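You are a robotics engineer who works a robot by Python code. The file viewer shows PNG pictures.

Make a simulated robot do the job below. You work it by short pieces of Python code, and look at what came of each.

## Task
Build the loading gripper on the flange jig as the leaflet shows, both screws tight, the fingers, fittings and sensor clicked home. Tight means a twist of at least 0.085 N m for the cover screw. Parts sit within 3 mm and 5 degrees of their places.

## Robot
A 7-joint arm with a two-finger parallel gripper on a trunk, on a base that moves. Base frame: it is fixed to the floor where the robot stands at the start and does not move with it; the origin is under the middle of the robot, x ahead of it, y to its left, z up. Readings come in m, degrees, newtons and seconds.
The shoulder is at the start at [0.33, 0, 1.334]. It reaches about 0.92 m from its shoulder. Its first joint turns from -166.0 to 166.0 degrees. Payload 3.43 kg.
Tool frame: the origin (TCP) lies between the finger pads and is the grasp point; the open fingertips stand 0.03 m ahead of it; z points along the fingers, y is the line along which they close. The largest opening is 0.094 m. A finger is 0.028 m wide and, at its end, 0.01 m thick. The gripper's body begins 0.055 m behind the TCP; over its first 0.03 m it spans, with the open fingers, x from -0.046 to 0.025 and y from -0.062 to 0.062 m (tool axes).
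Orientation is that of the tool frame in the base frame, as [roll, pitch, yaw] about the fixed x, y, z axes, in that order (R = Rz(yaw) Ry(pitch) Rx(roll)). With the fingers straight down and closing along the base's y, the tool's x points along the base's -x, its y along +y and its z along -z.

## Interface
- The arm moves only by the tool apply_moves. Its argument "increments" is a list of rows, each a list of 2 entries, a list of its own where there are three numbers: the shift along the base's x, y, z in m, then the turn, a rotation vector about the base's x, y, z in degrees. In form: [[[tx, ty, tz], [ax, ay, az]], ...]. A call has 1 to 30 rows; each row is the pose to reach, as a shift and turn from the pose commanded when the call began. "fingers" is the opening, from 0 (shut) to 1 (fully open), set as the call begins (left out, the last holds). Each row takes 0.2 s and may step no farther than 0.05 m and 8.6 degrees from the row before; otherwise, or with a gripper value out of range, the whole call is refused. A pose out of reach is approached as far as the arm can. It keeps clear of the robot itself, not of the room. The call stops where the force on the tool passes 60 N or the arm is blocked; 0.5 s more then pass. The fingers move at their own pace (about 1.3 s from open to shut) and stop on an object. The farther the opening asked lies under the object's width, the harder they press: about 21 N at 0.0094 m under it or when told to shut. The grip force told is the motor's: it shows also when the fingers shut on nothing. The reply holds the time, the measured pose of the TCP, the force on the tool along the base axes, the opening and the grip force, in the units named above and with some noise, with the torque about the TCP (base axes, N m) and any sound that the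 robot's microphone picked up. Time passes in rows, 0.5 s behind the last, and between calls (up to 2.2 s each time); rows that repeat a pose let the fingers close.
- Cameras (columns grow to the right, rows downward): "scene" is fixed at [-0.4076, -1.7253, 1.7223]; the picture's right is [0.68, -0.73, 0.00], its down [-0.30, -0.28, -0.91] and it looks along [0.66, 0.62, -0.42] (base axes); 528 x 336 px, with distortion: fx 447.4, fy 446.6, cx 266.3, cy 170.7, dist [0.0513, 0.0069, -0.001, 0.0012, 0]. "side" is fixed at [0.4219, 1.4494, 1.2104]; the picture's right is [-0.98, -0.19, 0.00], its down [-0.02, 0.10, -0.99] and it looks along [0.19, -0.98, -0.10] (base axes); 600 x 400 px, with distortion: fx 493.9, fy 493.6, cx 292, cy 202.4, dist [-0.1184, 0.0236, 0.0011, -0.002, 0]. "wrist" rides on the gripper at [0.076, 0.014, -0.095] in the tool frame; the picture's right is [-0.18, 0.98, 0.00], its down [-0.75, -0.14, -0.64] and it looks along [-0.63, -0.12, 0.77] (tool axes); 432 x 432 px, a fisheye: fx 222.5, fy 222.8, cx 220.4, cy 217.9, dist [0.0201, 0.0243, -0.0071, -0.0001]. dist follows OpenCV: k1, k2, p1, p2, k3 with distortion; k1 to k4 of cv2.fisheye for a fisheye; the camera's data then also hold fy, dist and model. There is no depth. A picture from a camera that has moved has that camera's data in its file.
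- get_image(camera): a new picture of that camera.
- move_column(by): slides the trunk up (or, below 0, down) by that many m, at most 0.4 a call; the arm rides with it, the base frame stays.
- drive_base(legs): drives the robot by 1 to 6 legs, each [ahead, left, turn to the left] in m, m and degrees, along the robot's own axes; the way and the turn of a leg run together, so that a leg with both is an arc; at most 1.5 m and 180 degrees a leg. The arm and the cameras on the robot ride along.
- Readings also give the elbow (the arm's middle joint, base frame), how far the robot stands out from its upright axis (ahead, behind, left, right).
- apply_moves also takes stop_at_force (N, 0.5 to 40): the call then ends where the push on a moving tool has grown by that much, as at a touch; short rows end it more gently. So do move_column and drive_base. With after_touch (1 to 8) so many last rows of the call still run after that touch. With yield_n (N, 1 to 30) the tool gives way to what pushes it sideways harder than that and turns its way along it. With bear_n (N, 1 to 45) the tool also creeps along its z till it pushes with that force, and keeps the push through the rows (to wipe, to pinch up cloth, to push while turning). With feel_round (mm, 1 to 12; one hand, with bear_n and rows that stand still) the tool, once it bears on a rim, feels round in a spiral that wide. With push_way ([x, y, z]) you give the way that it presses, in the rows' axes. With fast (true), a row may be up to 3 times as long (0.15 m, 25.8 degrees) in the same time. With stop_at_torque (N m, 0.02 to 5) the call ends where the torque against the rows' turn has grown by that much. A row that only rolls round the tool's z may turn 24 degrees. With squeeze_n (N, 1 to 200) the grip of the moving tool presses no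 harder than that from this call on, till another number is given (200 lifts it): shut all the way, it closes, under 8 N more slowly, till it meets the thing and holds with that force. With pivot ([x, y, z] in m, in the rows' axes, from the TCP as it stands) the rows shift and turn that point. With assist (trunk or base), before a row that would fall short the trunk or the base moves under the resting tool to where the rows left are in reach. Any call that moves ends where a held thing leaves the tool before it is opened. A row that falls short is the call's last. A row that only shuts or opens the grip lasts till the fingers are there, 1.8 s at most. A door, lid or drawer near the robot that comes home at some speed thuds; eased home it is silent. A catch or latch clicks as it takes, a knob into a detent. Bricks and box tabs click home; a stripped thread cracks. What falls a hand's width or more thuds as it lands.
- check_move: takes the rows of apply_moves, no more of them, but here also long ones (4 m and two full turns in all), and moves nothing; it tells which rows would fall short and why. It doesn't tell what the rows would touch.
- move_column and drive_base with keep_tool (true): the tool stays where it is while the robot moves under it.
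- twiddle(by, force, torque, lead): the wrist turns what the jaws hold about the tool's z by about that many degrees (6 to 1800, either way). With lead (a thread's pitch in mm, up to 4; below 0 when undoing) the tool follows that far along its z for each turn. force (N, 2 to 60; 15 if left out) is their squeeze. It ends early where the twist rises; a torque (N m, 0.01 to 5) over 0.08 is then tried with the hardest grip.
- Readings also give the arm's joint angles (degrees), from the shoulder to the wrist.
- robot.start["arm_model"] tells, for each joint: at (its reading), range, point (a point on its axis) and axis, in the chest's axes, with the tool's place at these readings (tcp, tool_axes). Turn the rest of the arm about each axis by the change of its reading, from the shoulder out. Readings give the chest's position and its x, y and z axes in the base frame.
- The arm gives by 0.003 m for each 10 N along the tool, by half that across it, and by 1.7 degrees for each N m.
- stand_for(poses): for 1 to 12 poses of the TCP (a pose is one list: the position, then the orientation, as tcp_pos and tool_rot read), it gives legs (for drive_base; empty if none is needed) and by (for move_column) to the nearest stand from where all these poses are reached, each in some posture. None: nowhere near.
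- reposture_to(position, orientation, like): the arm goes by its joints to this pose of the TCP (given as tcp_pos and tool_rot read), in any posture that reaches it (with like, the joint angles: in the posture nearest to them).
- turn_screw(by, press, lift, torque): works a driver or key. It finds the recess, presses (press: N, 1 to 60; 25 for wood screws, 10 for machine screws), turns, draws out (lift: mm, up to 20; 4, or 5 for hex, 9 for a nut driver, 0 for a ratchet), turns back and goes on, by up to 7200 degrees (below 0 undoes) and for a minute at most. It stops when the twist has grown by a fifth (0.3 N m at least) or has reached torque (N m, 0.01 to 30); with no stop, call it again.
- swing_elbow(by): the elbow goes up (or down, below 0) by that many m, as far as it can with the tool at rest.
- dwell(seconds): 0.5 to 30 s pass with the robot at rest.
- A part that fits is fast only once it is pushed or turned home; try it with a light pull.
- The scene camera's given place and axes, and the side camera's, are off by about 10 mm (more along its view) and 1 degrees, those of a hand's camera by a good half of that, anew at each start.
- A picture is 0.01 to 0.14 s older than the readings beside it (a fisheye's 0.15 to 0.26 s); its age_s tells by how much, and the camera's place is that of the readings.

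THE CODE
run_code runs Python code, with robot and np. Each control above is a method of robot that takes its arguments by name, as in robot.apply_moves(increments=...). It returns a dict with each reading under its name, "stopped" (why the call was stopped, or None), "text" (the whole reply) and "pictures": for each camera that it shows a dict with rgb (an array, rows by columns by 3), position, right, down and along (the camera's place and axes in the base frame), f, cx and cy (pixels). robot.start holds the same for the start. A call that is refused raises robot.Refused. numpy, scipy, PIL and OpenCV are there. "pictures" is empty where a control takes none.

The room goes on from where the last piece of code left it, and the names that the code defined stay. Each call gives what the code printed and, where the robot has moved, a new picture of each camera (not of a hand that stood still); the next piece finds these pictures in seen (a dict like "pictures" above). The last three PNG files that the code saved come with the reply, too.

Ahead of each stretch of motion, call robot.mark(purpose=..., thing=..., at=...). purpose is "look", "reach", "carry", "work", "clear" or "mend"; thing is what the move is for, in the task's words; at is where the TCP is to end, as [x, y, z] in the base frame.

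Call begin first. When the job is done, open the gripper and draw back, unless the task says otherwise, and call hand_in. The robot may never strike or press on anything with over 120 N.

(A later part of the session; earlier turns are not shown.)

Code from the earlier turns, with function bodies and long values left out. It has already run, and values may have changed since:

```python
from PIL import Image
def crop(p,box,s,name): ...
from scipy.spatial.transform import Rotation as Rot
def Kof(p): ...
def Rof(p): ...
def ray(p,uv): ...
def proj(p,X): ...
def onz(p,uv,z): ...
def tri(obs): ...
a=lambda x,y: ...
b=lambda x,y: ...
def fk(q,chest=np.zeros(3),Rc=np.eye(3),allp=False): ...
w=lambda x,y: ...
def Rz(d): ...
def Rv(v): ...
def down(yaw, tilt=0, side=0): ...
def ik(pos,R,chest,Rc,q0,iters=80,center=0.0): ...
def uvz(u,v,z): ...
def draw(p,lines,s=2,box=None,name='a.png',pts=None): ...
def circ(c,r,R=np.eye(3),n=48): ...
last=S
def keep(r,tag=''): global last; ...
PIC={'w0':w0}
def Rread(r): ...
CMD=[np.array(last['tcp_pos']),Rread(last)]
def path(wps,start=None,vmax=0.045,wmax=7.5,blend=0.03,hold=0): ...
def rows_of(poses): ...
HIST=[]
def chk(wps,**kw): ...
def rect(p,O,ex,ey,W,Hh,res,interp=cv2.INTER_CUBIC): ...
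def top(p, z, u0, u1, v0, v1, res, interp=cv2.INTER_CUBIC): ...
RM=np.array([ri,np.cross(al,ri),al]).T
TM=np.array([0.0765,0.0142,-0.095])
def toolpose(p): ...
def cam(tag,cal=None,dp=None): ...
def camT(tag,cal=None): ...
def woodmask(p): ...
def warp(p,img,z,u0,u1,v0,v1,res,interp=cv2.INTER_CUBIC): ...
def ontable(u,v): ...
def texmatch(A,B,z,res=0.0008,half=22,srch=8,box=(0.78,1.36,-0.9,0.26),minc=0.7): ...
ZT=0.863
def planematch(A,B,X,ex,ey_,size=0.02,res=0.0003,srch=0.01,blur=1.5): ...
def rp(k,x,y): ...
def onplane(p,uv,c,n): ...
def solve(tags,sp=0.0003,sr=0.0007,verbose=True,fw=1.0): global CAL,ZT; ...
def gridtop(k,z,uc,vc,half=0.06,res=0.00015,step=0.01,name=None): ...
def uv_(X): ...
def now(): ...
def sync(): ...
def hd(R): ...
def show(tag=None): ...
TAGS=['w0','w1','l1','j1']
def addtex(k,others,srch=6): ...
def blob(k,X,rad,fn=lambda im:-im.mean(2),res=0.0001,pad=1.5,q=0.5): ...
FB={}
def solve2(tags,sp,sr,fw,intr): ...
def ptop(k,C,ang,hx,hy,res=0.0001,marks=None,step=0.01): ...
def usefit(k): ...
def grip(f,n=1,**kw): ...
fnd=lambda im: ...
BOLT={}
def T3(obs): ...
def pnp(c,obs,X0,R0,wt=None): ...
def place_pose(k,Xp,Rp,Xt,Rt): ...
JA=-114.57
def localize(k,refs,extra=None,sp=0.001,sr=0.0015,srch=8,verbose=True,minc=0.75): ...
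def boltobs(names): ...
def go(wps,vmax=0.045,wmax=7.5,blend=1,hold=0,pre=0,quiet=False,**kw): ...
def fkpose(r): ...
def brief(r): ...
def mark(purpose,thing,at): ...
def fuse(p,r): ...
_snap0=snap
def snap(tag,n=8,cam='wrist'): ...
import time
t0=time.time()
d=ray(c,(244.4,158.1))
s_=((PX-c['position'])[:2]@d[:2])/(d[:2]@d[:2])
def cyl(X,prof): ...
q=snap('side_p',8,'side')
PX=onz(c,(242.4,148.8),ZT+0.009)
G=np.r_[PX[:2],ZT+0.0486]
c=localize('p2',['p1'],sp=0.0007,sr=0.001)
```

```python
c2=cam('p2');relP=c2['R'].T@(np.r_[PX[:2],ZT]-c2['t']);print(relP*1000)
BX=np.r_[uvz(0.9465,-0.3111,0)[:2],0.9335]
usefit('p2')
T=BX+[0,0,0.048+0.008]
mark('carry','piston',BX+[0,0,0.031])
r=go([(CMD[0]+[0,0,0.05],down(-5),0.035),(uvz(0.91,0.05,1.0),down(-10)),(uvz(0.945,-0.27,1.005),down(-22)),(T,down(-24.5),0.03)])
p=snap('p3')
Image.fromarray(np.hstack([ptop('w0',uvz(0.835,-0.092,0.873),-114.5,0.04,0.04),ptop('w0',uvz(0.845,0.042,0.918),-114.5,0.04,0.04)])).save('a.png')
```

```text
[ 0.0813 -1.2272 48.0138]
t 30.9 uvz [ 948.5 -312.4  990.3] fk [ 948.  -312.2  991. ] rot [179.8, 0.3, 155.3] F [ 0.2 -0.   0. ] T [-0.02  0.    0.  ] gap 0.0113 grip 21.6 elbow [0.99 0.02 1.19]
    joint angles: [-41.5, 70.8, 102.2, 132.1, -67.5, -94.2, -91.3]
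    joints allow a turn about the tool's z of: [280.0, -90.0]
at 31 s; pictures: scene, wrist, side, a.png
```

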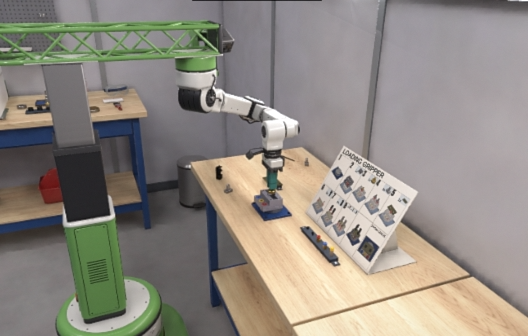

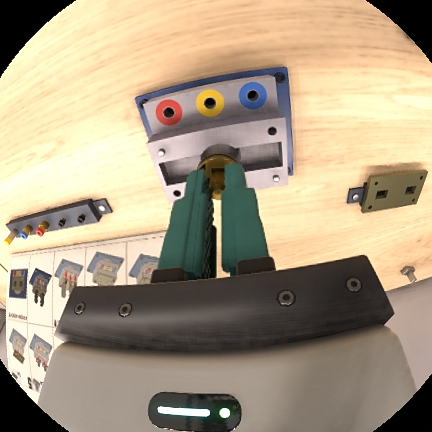

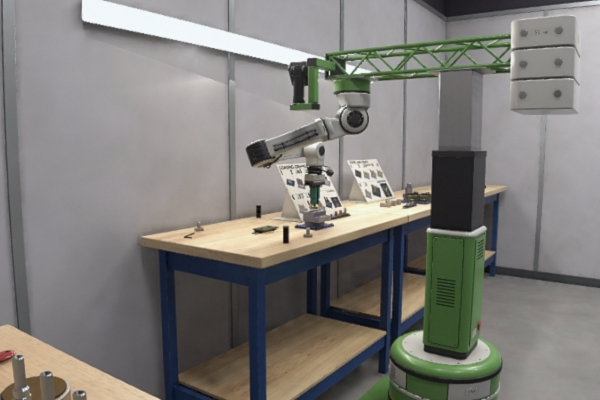

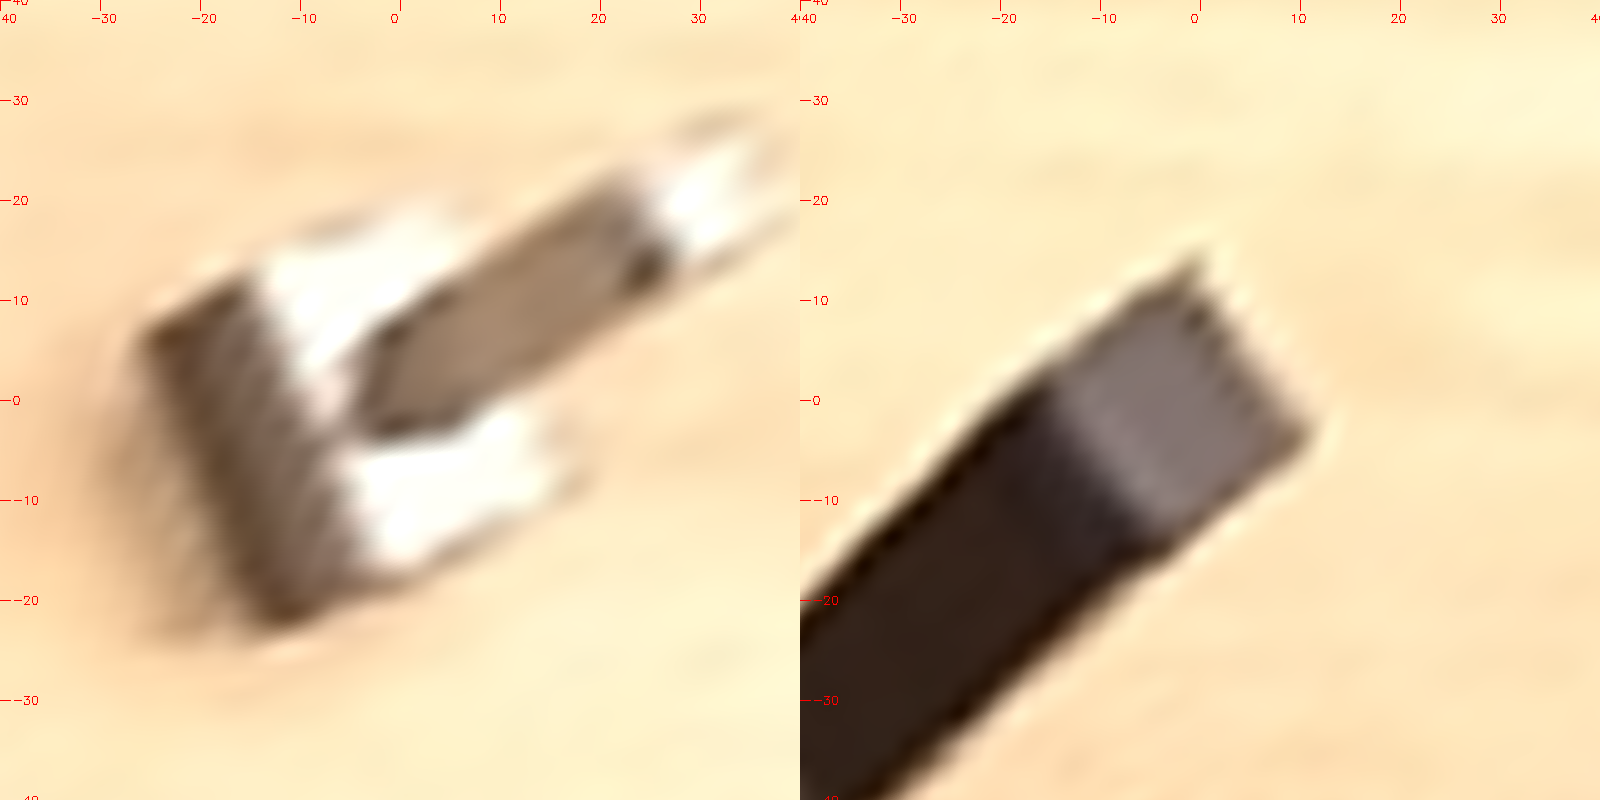

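```python
F={nm:T3(o) for nm,o in FB.items()};BC=(F['h1']+F['h2'])/2;d=F['pr']-F['pb'];BA=np.degrees(np.arctan2(d[1],d[0]))
BM={nm:Rz(BA).T@(F[nm]-BC) for nm in F}
Bt={nm:T3(o) for nm,o in BOLT.items()};Bt['NL']=Bt['NR']+Bt['FL']-Bt['FR']
def bodyfit(k,names,wt=0.002):
    X0=BX;R0=Rz(JA)
    obs=[(BM[nm],blob(k,X0+R0@BM[nm],0.0032 if nm[0]=='h' else 0.004,fnd)[0]) for nm in names]
    X,R,e=pnp(cam(k),obs,X0,R0,wt);an=np.degrees(np.arctan2(R[1,0],R[0,0]))
    print(k,'body',np.round(uv_(X)*1000,2),round(an,2),'tilt',np.round(np.degrees(uv_(R[:,2])[:2]),2),np.round(e,2));return X,an
bodyfit('b5',['h1','h2','pr'])
c=localize('p3',['w1','j1','b3','b5'],sp=0.0007,sr=0.001)
X,an=bodyfit('p3',['h1','h2','pr','py','pb'])
ct=camT('p3')
print('finger corners',onz(ct,[(203.55,168.85),(224.35,164.55)],0.0296)*1000)
def cylT(x,y,z0,prof): return [circ([x,y,z0-h],r_) for h,r_ in prof]
prof=[(0.002,0.015),(0.009,0.015),(0.009,0.006),(0.028,0.004)]
i1=draw(camT('p2'),cylT(0.0003,-0.0008,0.048,prof),10,(180,140,260,210),None)
i2=draw(ct,cylT(0.0003,-0.0008,0.048,prof),10,(180,140,260,210),None)
Image.fromarray(np.hstack([i1,i2])).save('a.png')
```

```text
b5 body [ 946.84 -310.76  933.35] -114.53 tilt [-0.01 -0.02] [ 0.01 -0.09 -0.08  0.01  0.08  0.07]
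p3 n [76, 43, 16, 43] 0 rms 0.96 dp [0.1  0.3  0.16] [0.46 0.24 0.6 ] sd mm [0.03 0.05 0.04] 
   tool [ 948.53 -311.72  991.21] hd -24.55 lean u,v [-0.05 -0.  ]
p3 body [ 946.56 -310.    933.79] -114.59 tilt [ 0.   -0.01] [ 0.14  0.03  0.05  0.06  0.13 -0.19 -0.18  0.02 -0.14  0.08]
finger corners [[13.6523 -6.6156 29.6   ]
 [14.0652  6.2907 29.6   ]]
at 31 s; pictures: a.png
```

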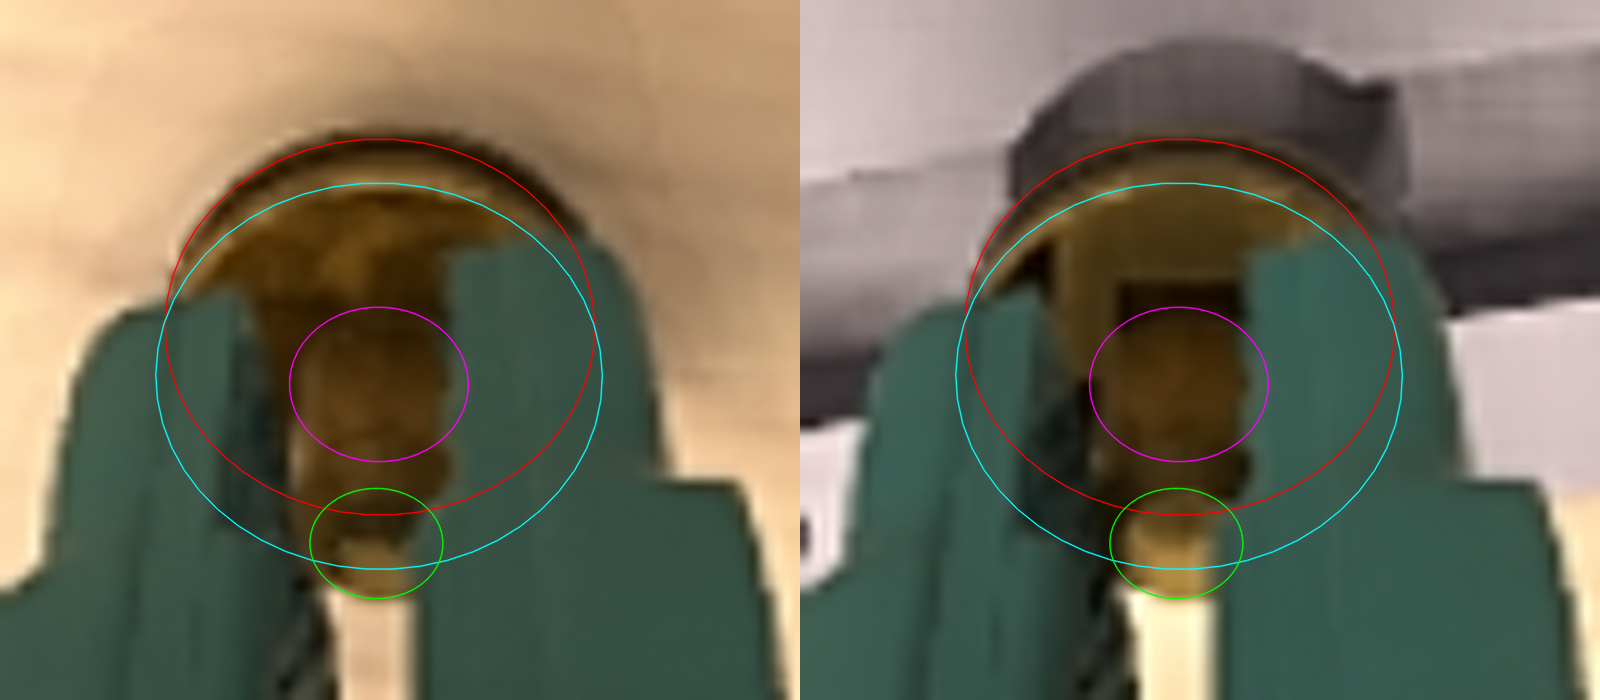

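```python
usefit('p3');R_=down(-24.5)
tip=np.array([0.0004,-0.0004,0.048])
T=np.r_[X[:2],0]-R_@tip;T[2]=X[2]+0.0296+0.0005
r=go([(np.r_[T[:2],0.986],R_,0.005),(T,R_,0.005)],stop_at_force=3)
p=snap('p4');c=localize('p4',['p3'],sp=0.0007,sr=0.001);crop(p,(150,110,290,230),7,'a.png')
```

```text
t 32.4 uvz [ 946.6 -308.4  980.5] fk [ 946.2 -308.8  980.3] rot [179.8, 0.2, 155.4] F [ 0.5  0.2 -0.3] T [-0.02 -0.03  0.02] gap 0.0113 grip 21.3 elbow [0.98 0.02 1.18]
    joint angles: [-42.5, 70.0, 103.9, 131.9, -65.9, -93.6, -90.7]
    joints allow a turn about the tool's z of: [290.0, -90.0]
    stopped in row 5: the force on the tool changed by as much as was asked; the commanded pose now lies on the row's line, as far along as the tool got
p4 n [161] 0 rms 0.78 dp [-0.08  0.14  0.02] [ 0.12  0.21 -0.24] sd mm [0.02 0.04 0.02] 
   tool [ 946.26 -308.59  980.21] hd -24.57 lean u,v [ 0.1  -0.02]
at 32 s; pictures: scene, wrist, side, a.png
```

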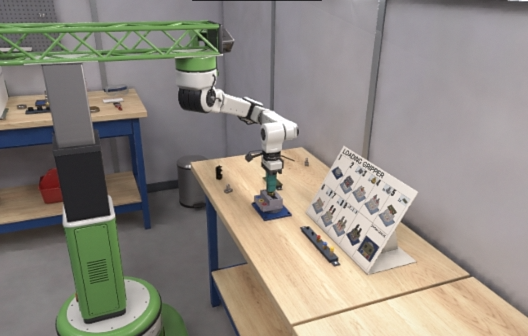

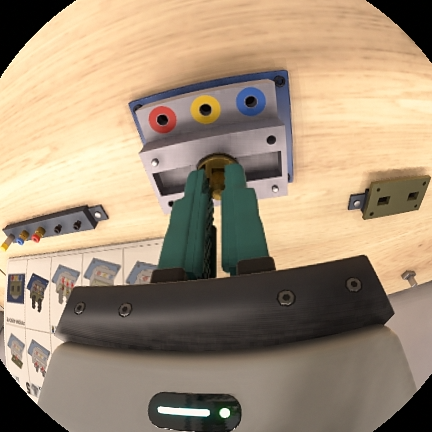

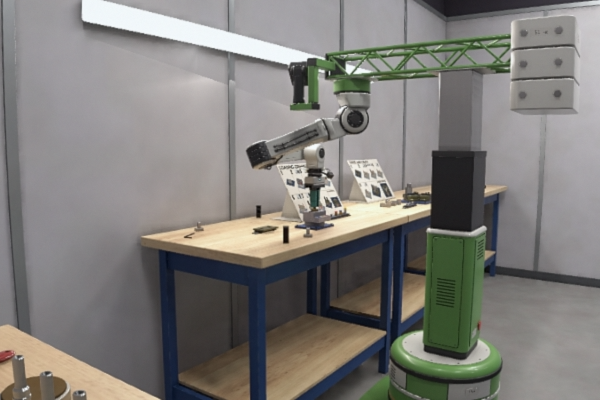

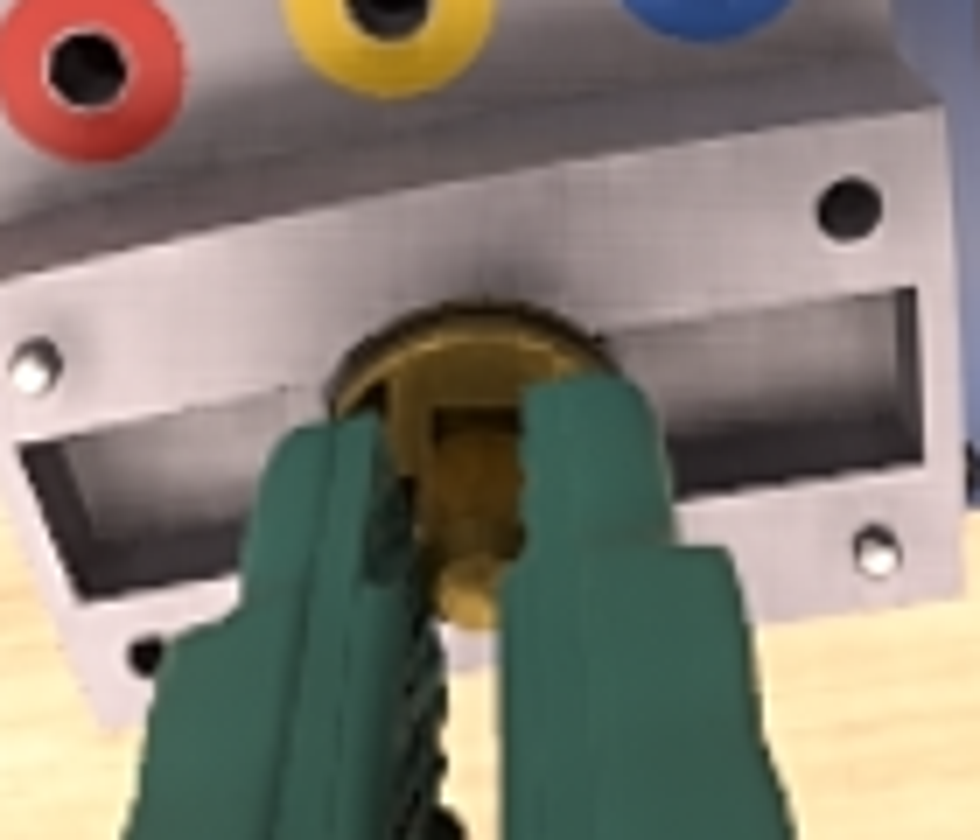

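```python
X4,an=bodyfit('p4',['h1','pr','py','pb'])
usefit('p4')
T=np.r_[X4[:2],0]-R_@tip+uvz(0,-0.0002,0);T[2]=X4[2]+0.0296+0.0008
print(uv_(T-CMD[0])*1000)
r=go([(np.r_[T[:2],CMD[0][2]+0.0005],R_,0.002),(T,R_,0.004)],stop_at_force=4)
p=snap('p5');c=localize('p5',['p3'],sp=0.0007,sr=0.001);crop(p,(150,110,290,230),7,'a.png')
```

```text
p4 body [ 946.51 -309.93  933.86] -114.52 tilt [ 0. -0.] [ 0.16  0.01  0.1  -0.15 -0.15  0.13 -0.12  0.01]
[  0.6515  -1.1435 -15.9491]
t 34.1 uvz [ 947.9 -310.5  964.5] fk [ 947.2 -310.2  964.9] rot [179.9, 0.0, 155.5] F [-0.2  0.6 -0.1] T [-0.06  0.03  0.01] gap 0.0113 grip 20.7 elbow [0.98 0.02 1.17]
    joint angles: [-42.7, 68.9, 105.8, 130.5, -63.9, -92.5, -89.8]
    joints allow a turn about the tool's z of: [290.0, -100.0]
p5 n [131] 0 rms 0.62 dp [-0.09  0.09 -0.02] [0.26 0.95 0.96] sd mm [0.02 0.05 0.02] 
   tool [ 947.21 -309.85  965.49] hd -24.61 lean u,v [-0.01  0.03]
at 34 s; pictures: scene, wrist, side, a.png
```

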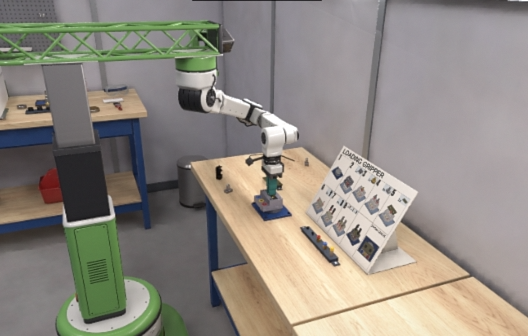

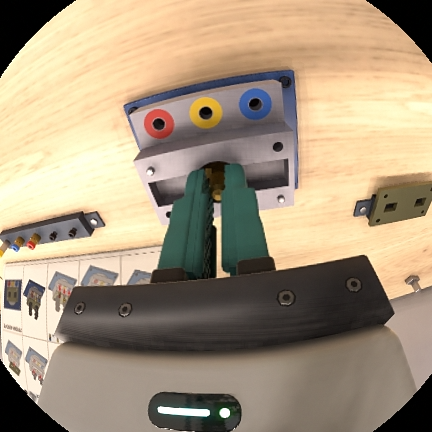

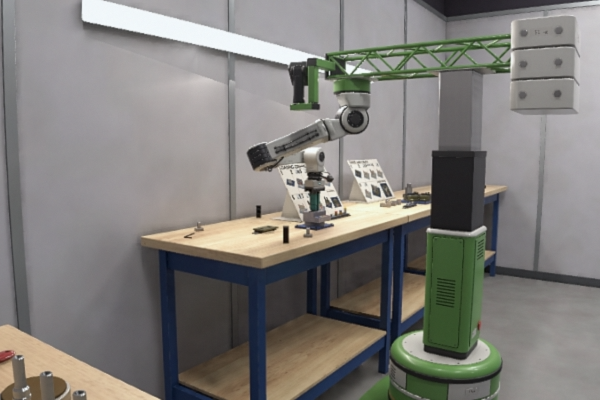

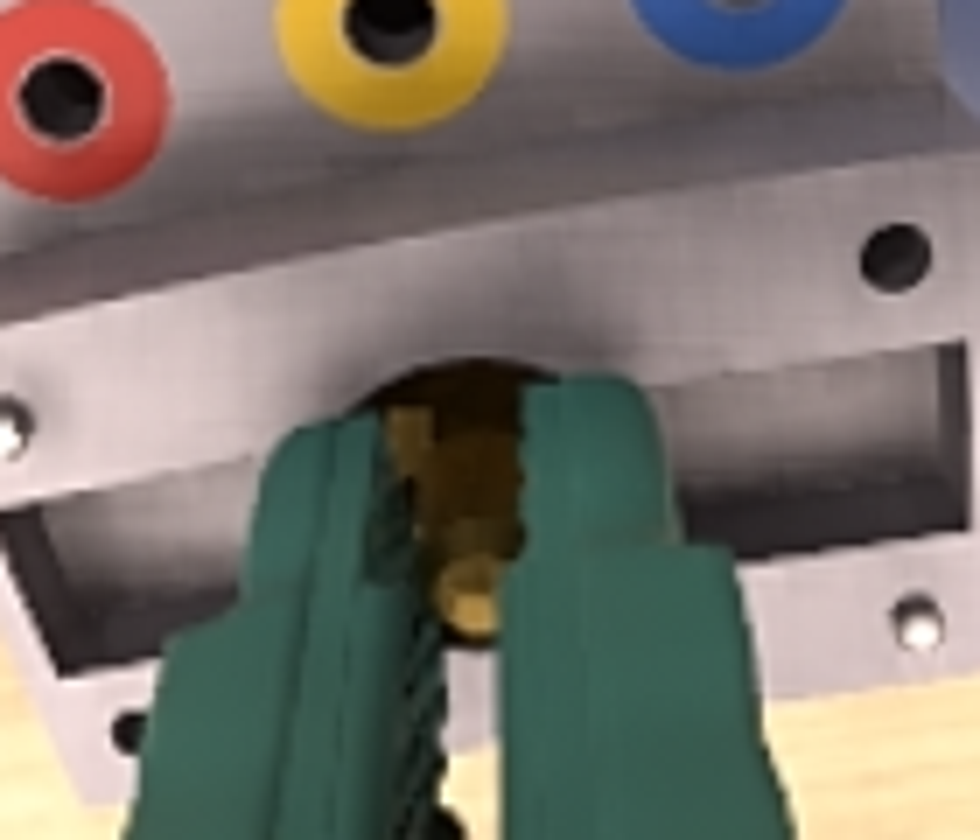

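```python
usefit('p5')
mark('clear','piston',CMD[0]+[0,0,0.025])
r=go([(CMD[0]+[0,0,0.025],CMD[1],0.03)],pre=1,fingers=0.42)
p=snap('p6');c=localize('p6',['p3'],sp=0.0007,sr=0.001)
prof=[(BX[2]-0.030+0.009,0.015),(BX[2]-0.030+0.009,0.006),(BX[2]-0.002,0.004),(BX[2],0.0155)]
draw(c,cyl(X4,prof),10,(170,120,270,200),'a.png')
Image.fromarray(np.hstack([ptop(k,uvz(1.29,0.05,0.873),-114.5,0.05,0.05,0.0002) for k in ('p5','p3','w1')])).save('b.png')
```

```text
t 35.9 uvz [ 946.7 -310.1  989.6] fk [ 946.3 -310.9  989.4] rot [179.9, 0.0, 155.5] F [0.1 0.  0.1] T [-0.    0.01 -0.01] gap 0.0393 grip 0.0 elbow [0.98 0.02 1.18]
    joint angles: [-42.0, 70.1, 102.3, 132.3, -67.1, -94.7, -91.1]
    joints allow a turn about the tool's z of: [280.0, -90.0]
p6 n [159] 0 rms 0.92 dp [-0.06  0.13 -0.04] [ 0.37  0.29 -1.65] sd mm [0.02 0.05 0.02] 
   tool [ 946.45 -310.23  987.52] hd -24.58 lean u,v [-0.01 -0.01]
at 36 s; pictures: scene, wrist, side, a.png, b.png
```

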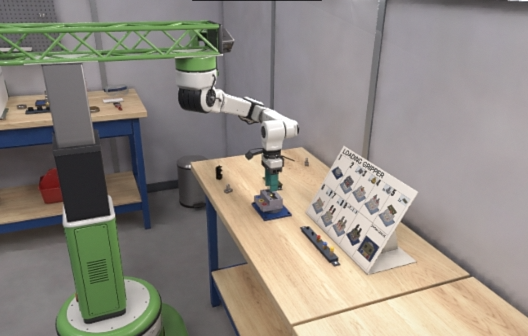

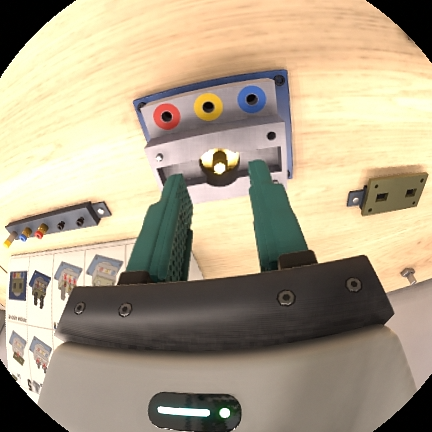

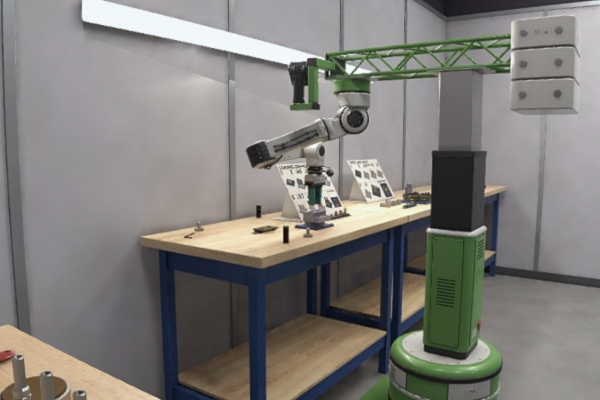

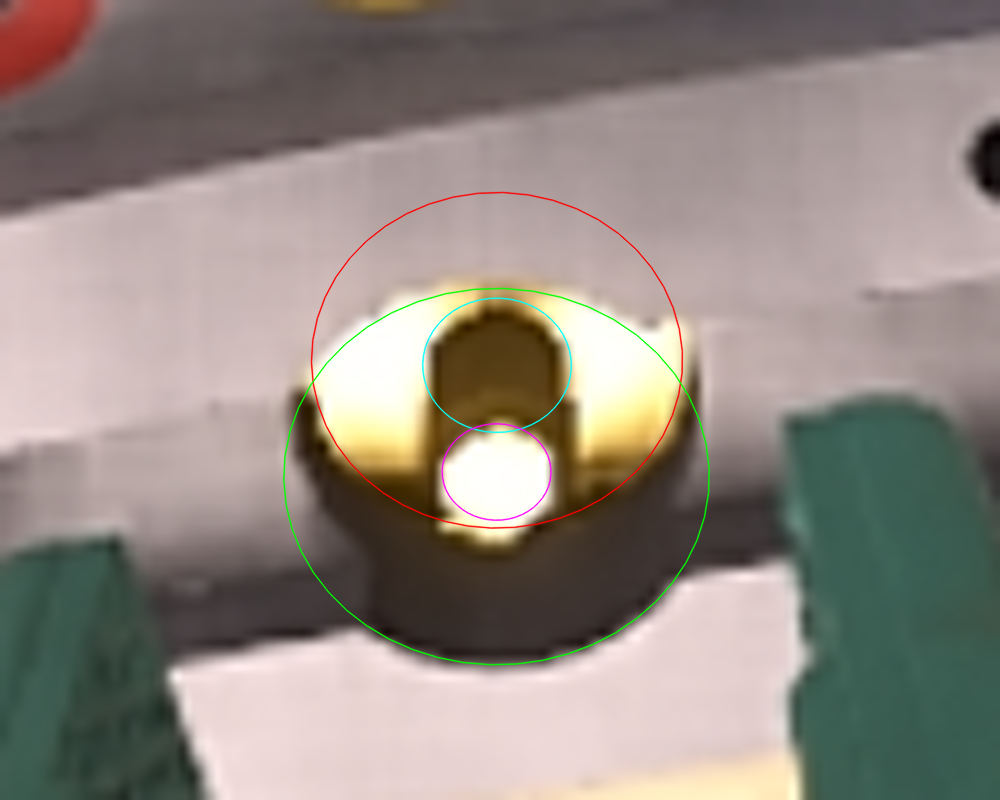

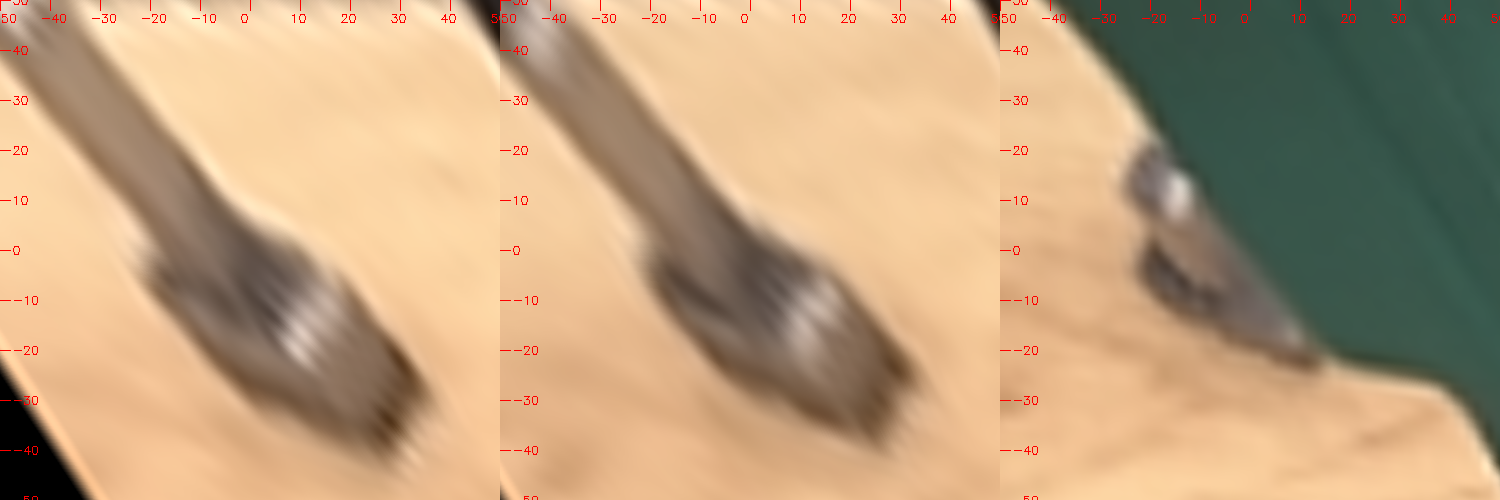

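```python
T=uvz(0.833,-0.093,0.955)
wps=[(uvz(0.90,-0.22,0.995),down(-15)),(T,down(-3.5))]
chk(wps+[(T-[0,0,0.05],down(-3.5))])
mark('reach','first jaw',uvz(0.833,-0.093,0.91))
r=go(wps)
p=snap('ja1');c=localize('ja1',['w0','p1','p3'],sp=0.0007,sr=0.001)
crop(p,(185,110,265,190),12,'a.png')
```

```text
would fall short: row 2 (row 2: the arm would meet the robot's body; short by 0.105 m and 8.0 degrees; another posture of the arm reaches the last pose; with assist the robot looks for a place from which the rows are in reach)
t 37.5 uvz [ 881.6 -187.4  983.5] fk [ 882.5 -189.   982.8] rot [179.8, -0.1, 168.3] F [0.4 0.6 0.8] T [0.   0.   0.03] gap 0.0393 grip 0.1 elbow [0.88 0.14 1.26]
    joint angles: [-66.0, 83.6, 118.3, 146.4, -62.7, -80.6, -96.8]
    out of reach, approached as far as the arm can: row 5 (row 5: the arm would meet the robot's body; short by 0.024 m and 2.0 degrees)
    joints allow a turn about the tool's z of: [0.0, -80.0]
ja1 n [42, 45, 41] 0 rms 0.79 dp [-0.08 -0.15 -0.18] [-0.3   0.77 -0.57] sd mm [0.05 0.08 0.05] 
   tool [ 881.12 -187.72  982.62] hd -11.9 lean u,v [0.   0.24]
at 37 s; pictures: scene, wrist, side, a.png
```

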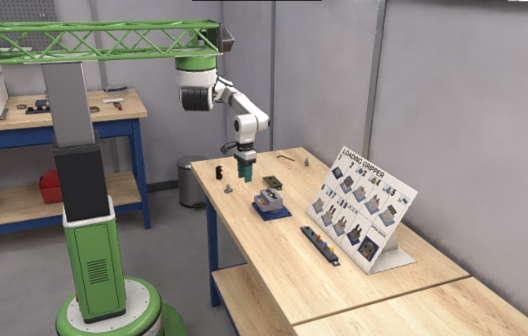

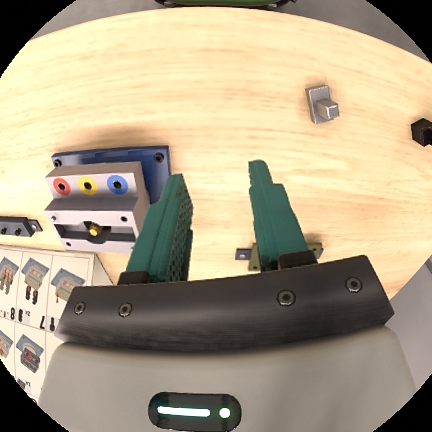

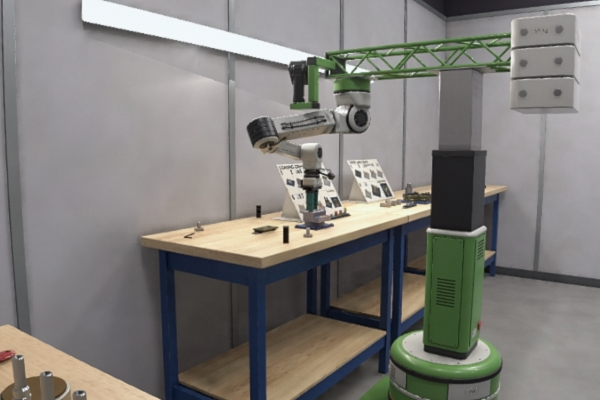

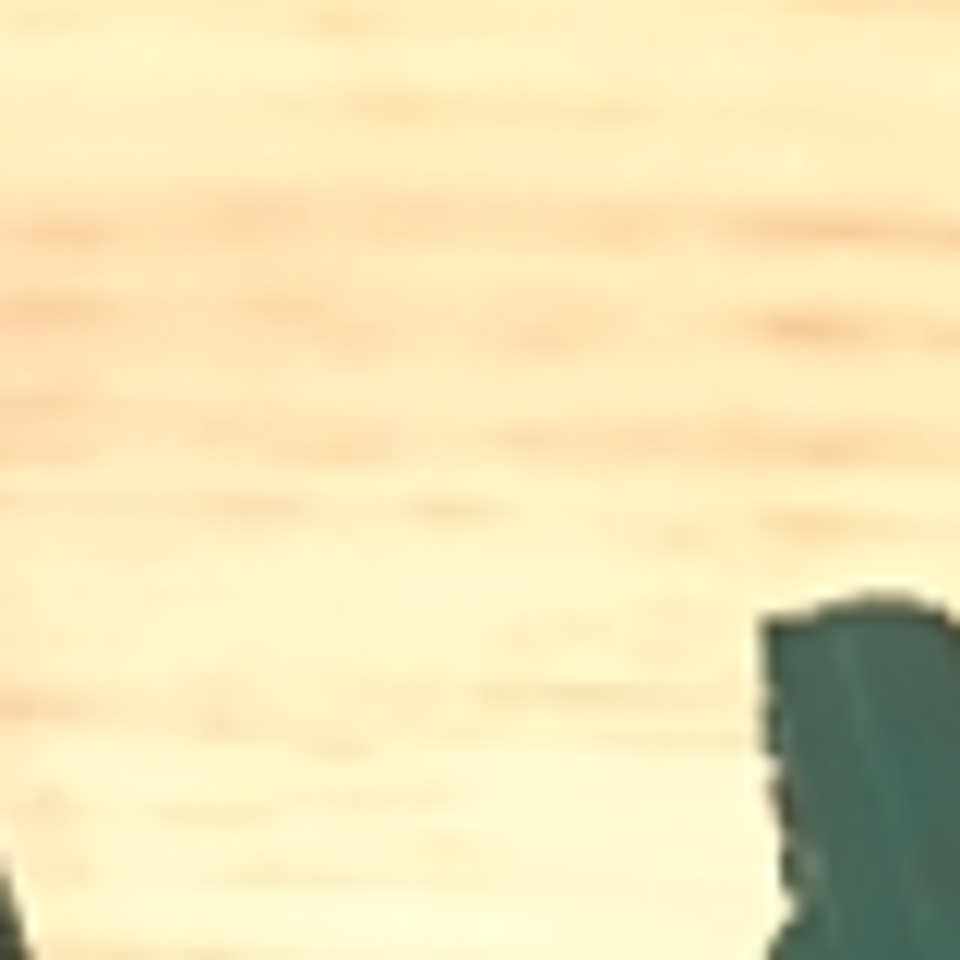

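```python
print(last['stopped'],last['trunk travel left (down, up)'])
usefit('ja1')
Image.fromarray(np.hstack([ptop('ja1',uvz(0.835,-0.093,z),-93.5,0.03,0.03,0.000075) for z in (ZT+0.011,ZT+0.036)])).save('a.png')
for wps in ([(uvz(0.87,-0.15,0.95),down(-8)),(uvz(0.835,-0.093,0.935),down(-3.5)),(uvz(0.835,-0.093,0.905),down(-3.5))],
            [(uvz(0.89,-0.15,0.95),down(-8)),(uvz(0.87,-0.093,0.935),down(-3.5)),(uvz(0.835,-0.093,0.935),down(-3.5)),(uvz(0.835,-0.093,0.905),down(-3.5))]):
    chk(wps)
```

```text
None [-0.511, 0.099]
every row is in reach
every row is in reach
at 37 s; pictures: scene, wrist, side, a.png
```

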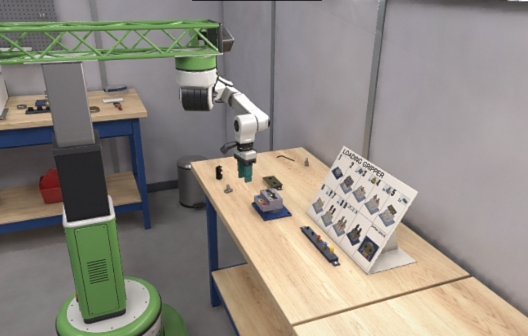

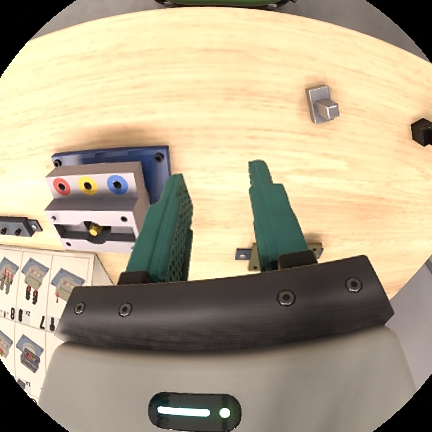

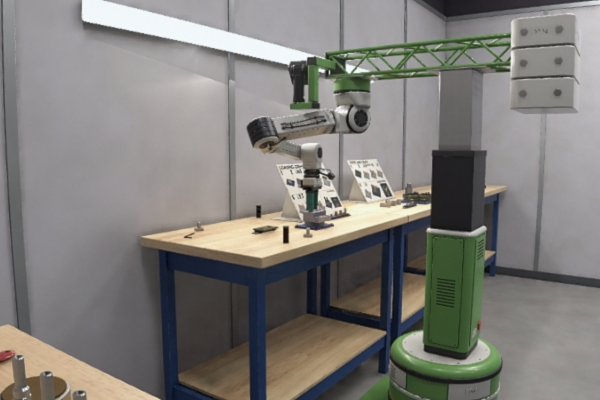

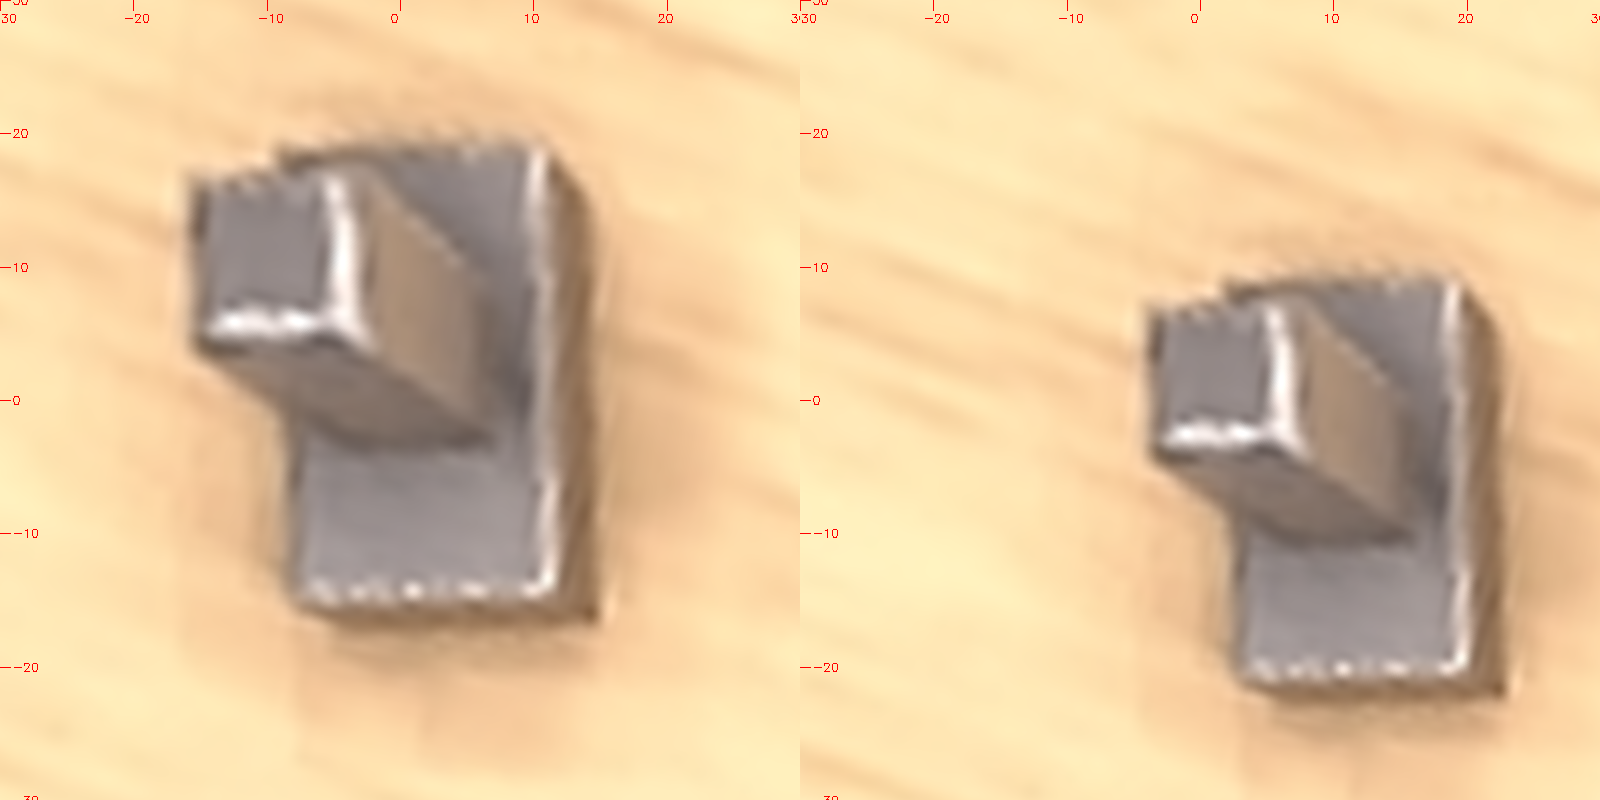

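```python
def ok(wps,**kw):
    ps=path(wps,**kw);ps=ps[:30]
    t=robot.check_move(increments=rows_of(ps))['text']
    if not t.startswith('every'): print('CHECK:',t);return False
    return True
J1=uvz(0.835,-0.093,0)+Rz(-93.5)@np.array([0.0012,0.0022,0])
wps=[(uvz(0.875,-0.15,0.955),down(-8)),(J1+[0,0,0.942],down(-2))]
if ok(wps):
    r=go(wps)
    p=snap('ja2');c=localize('ja2',['ja1','p1'],sp=0.0007,sr=0.001)
    Image.fromarray(np.hstack([ptop('ja2',J1+[0,0,z],-92,0.03,0.03,0.000075,marks=[m]) for z,m in ((ZT+0.011,(0,0,0.0195,0.0335)),(ZT+0.037,(0,0,0.0115,0.0115)))])).save('a.png')
```

```text
t 38.8 uvz [839.6 -93.  943.2] fk [840.8 -95.  942.4] rot [-180.0, 0.0, 177.9] F [-0.2 -0.4  0.6] T [-0.02  0.01  0.04] gap 0.0393 grip 0.1 elbow [0.71 0.18 1.28]
    joint angles: [-93.4, 86.9, 129.4, 144.4, -54.8, -71.1, -80.2]
    joints allow a turn about the tool's z of: [0.0, -140.0]
ja2 n [52, 5] 0 rms 0.53 dp [-0.02  0.1  -0.18] [-0.66 -0.38  1.06] sd mm [0.06 0.08 0.06] 
   tool [839.97 -95.04 943.66] hd -2.32 lean u,v [-0.17 -0.08]
at 39 s; pictures: scene, wrist, side, a.png
```

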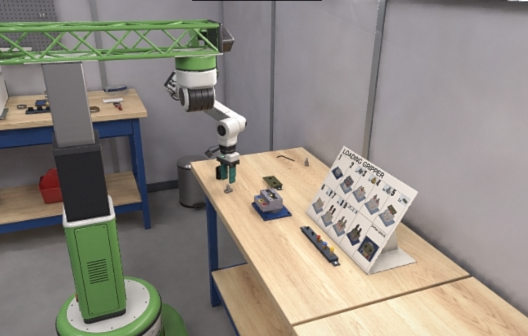

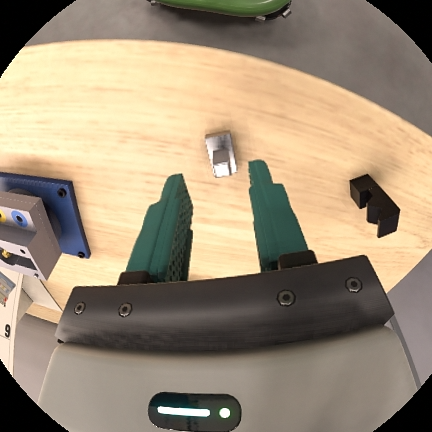

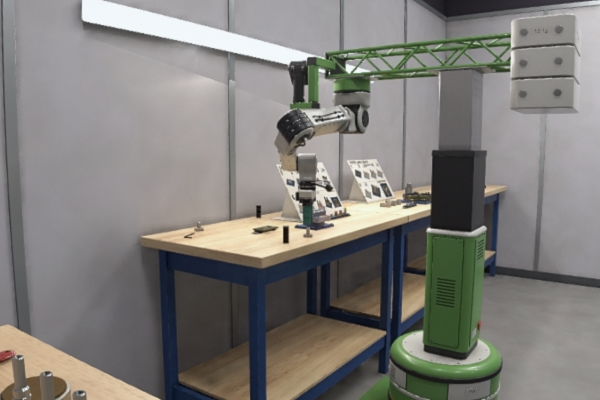

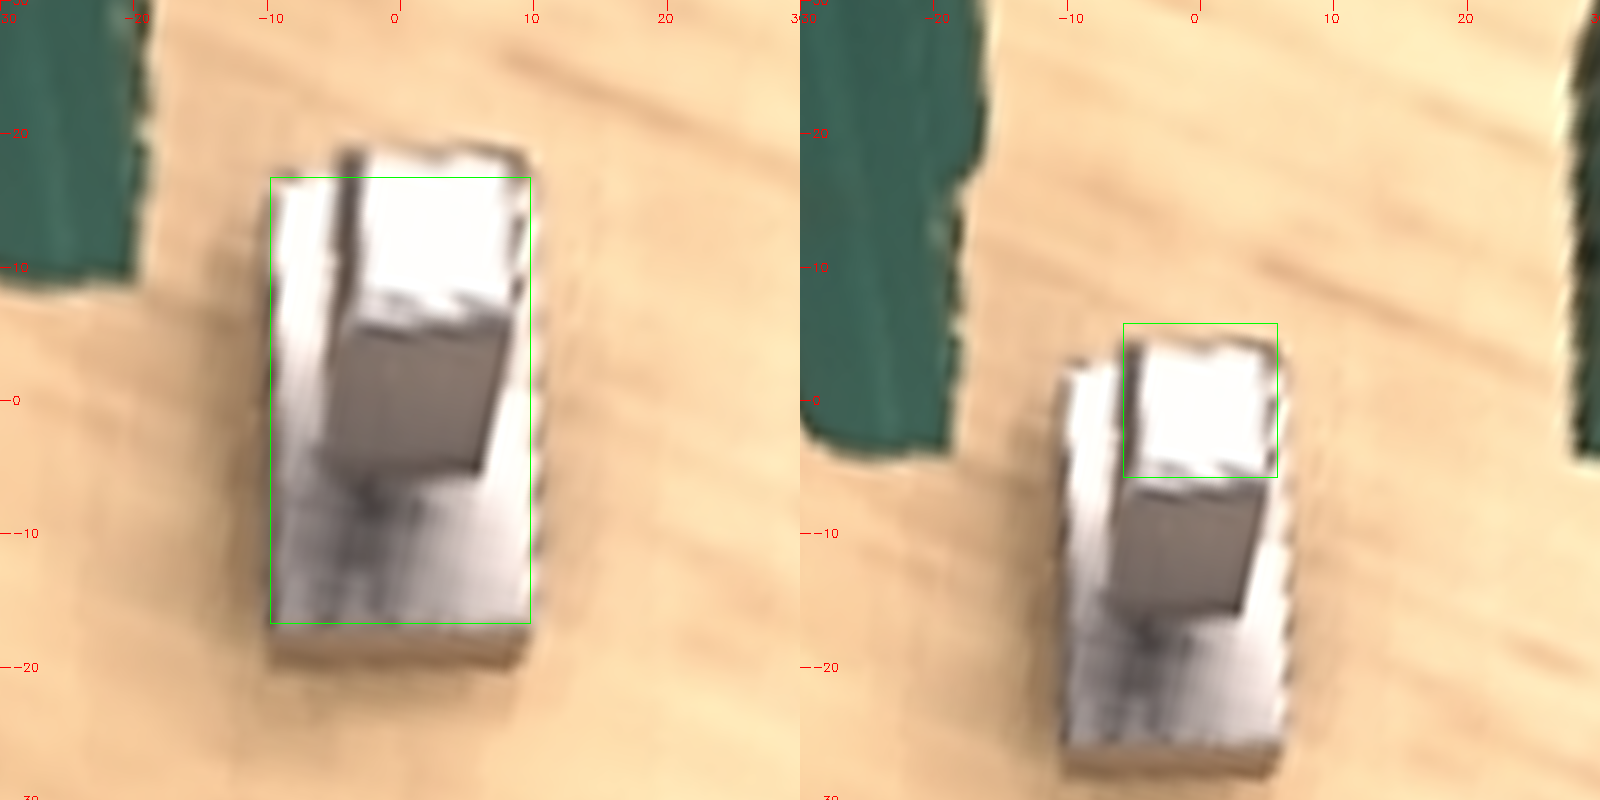

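```python
usefit('ja2')
G=J1+[0,0,ZT+0.016+0.0296]
wps=[(G+[0,0,0.015],down(-2),0.02),(G,down(-2),0.012)]
if ok(wps):
    r=go(wps);r=grip(0.0)
    p=snap('ja3');c=localize('ja3',['ja2'],sp=0.0007,sr=0.001)
    def box(X,R,sx,sy,z0,z1):
        pts=np.array([[-1,-1],[1,-1],[1,1],[-1,1],[-1,-1]])*[sx/2,sy/2]
        return [X+np.c_[pts,np.full(5,z)]@R.T for z in (z0,z1)]
    def jawm(X,R): return box(X,R,0.0335,0.0195,0,0.011)+box(X,R,0.0113,0.0113,0.011,0.0355)
    draw(c,jawm(J1+[0,0,ZT],Rz(-2)),10,(175,135,265,225),'a.png')
    print(c['R'].T@(J1+[0,0,ZT]-c['t'])*1000)
```

```text
t 40.0 uvz [836.3 -92.  905. ] fk [837.7 -93.  904.4] rot [179.9, -0.2, 178.4] F [-0.6 -0.5  0.1] T [-0.01 -0.04  0.02] gap 0.0393 grip 0.1 elbow [0.7  0.18 1.25]
    joint angles: [-93.9, 83.0, 134.3, 140.2, -49.5, -69.7, -79.3]
    joints allow a turn about the tool's z of: [10.0, -160.0]
t 41.0 uvz [836.5 -91.8 905.3] fk [838.3 -93.5 904.8] rot [179.9, -0.2, 178.4] F [ 0.  -0.1 -0.2] T [-0.   -0.01 -0.02] gap 0.0114 grip 21.5 elbow [0.7  0.18 1.25]
    mean force: [0.18, -0.16, 0.09]
    joint angles: [-93.9, 83.0, 134.2, 140.2, -49.6, -69.6, -79.3]
    joints allow a turn about the tool's z of: [10.0, -160.0]
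ja3 n [41] 0 rms 0.36 dp [-0.02 -0.02 -0.05] [-0.15  0.99  0.66] sd mm [0.05 0.07 0.06] 
   tool [836.91 -91.94 905.44] hd -1.64 lean u,v [-0.15 -0.06]
[-0.1146 -1.509  44.7004]
at 41 s; pictures: scene, wrist, side, a.png
```

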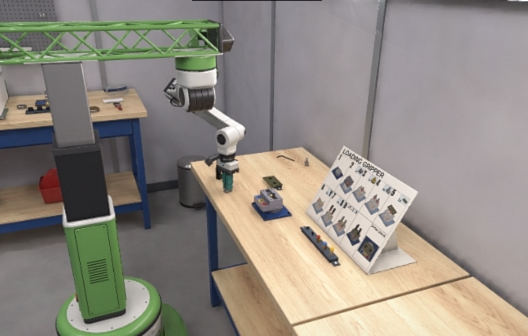

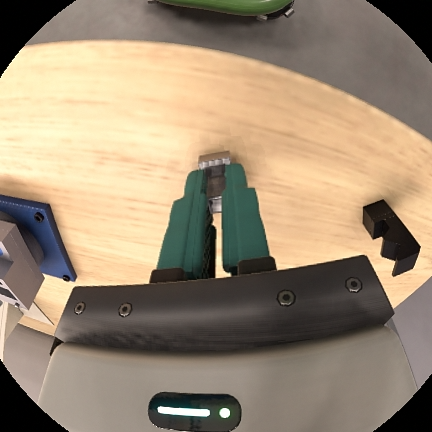

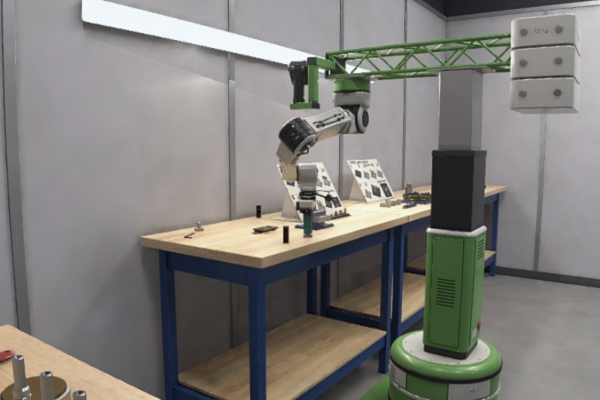

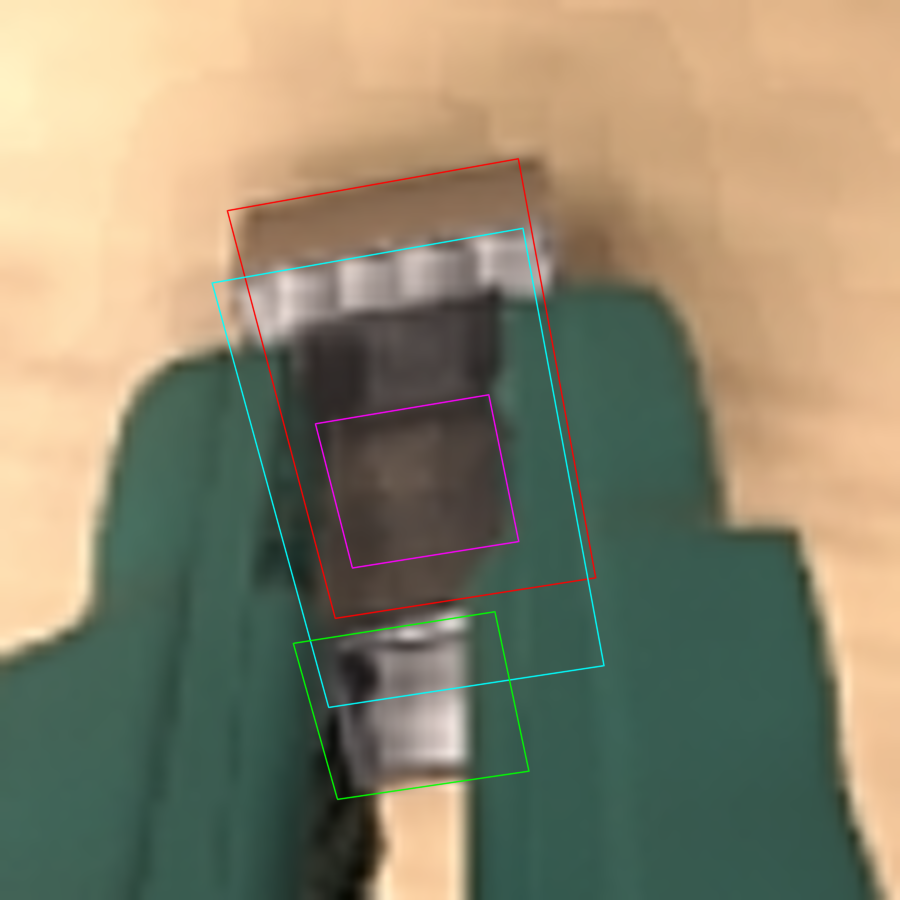

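```python
tipJ=np.array([-0.0001,-0.00015,0.0447])
usefit('ja3')
RB=Rz(-114.53)
S1=BX+RB@np.array([0.026,0,0])
T=S1+[0,0,0.0447+0.008]
wps=[(CMD[0]+uvz(0.005,0,0.025),down(-2),0.03),(uvz(0.91,-0.14,0.965),down(-35)),(uvz(0.946,-0.22,0.998),down(-75)),(uvz(0.946,-0.32,0.998),down(-110)),(T,down(-114.53),0.02)]
if ok(wps):
    mark('carry','first jaw',S1+[0,0,0.0447-0.012])
    r=go(wps)
    p=snap('ja4');c=localize('ja4',['j1','p3','b5','w1'],sp=0.0007,sr=0.001)
    crop(p,(130,70,310,240),6,'a.png')
```

```text
t 45.1 uvz [ 945.2 -336.3  986.1] fk [ 945.8 -335.7  985.8] rot [179.6, 0.4, 65.6] F [-0.  -0.4 -1.5] T [-0.03  0.01  0.03] gap 0.0113 grip 20.6 elbow [ 1.03 -0.02  1.25]
    joint angles: [-32.1, 81.9, 108.2, 129.9, -71.6, -81.3, -10.3]
    joints allow a turn about the tool's z of: [190.0, -180.0]
ja4 n [16, 19, 63, 27] 0 rms 0.85 dp [ 0.23  0.22 -0.03] [-0.33 -1.13  1.32] sd mm [0.06 0.06 0.02] 
   tool [ 945.89 -337.72  987.05] hd -114.44 lean u,v [ 0.06 -0.25]
at 45 s; pictures: scene, wrist, side, a.png
```

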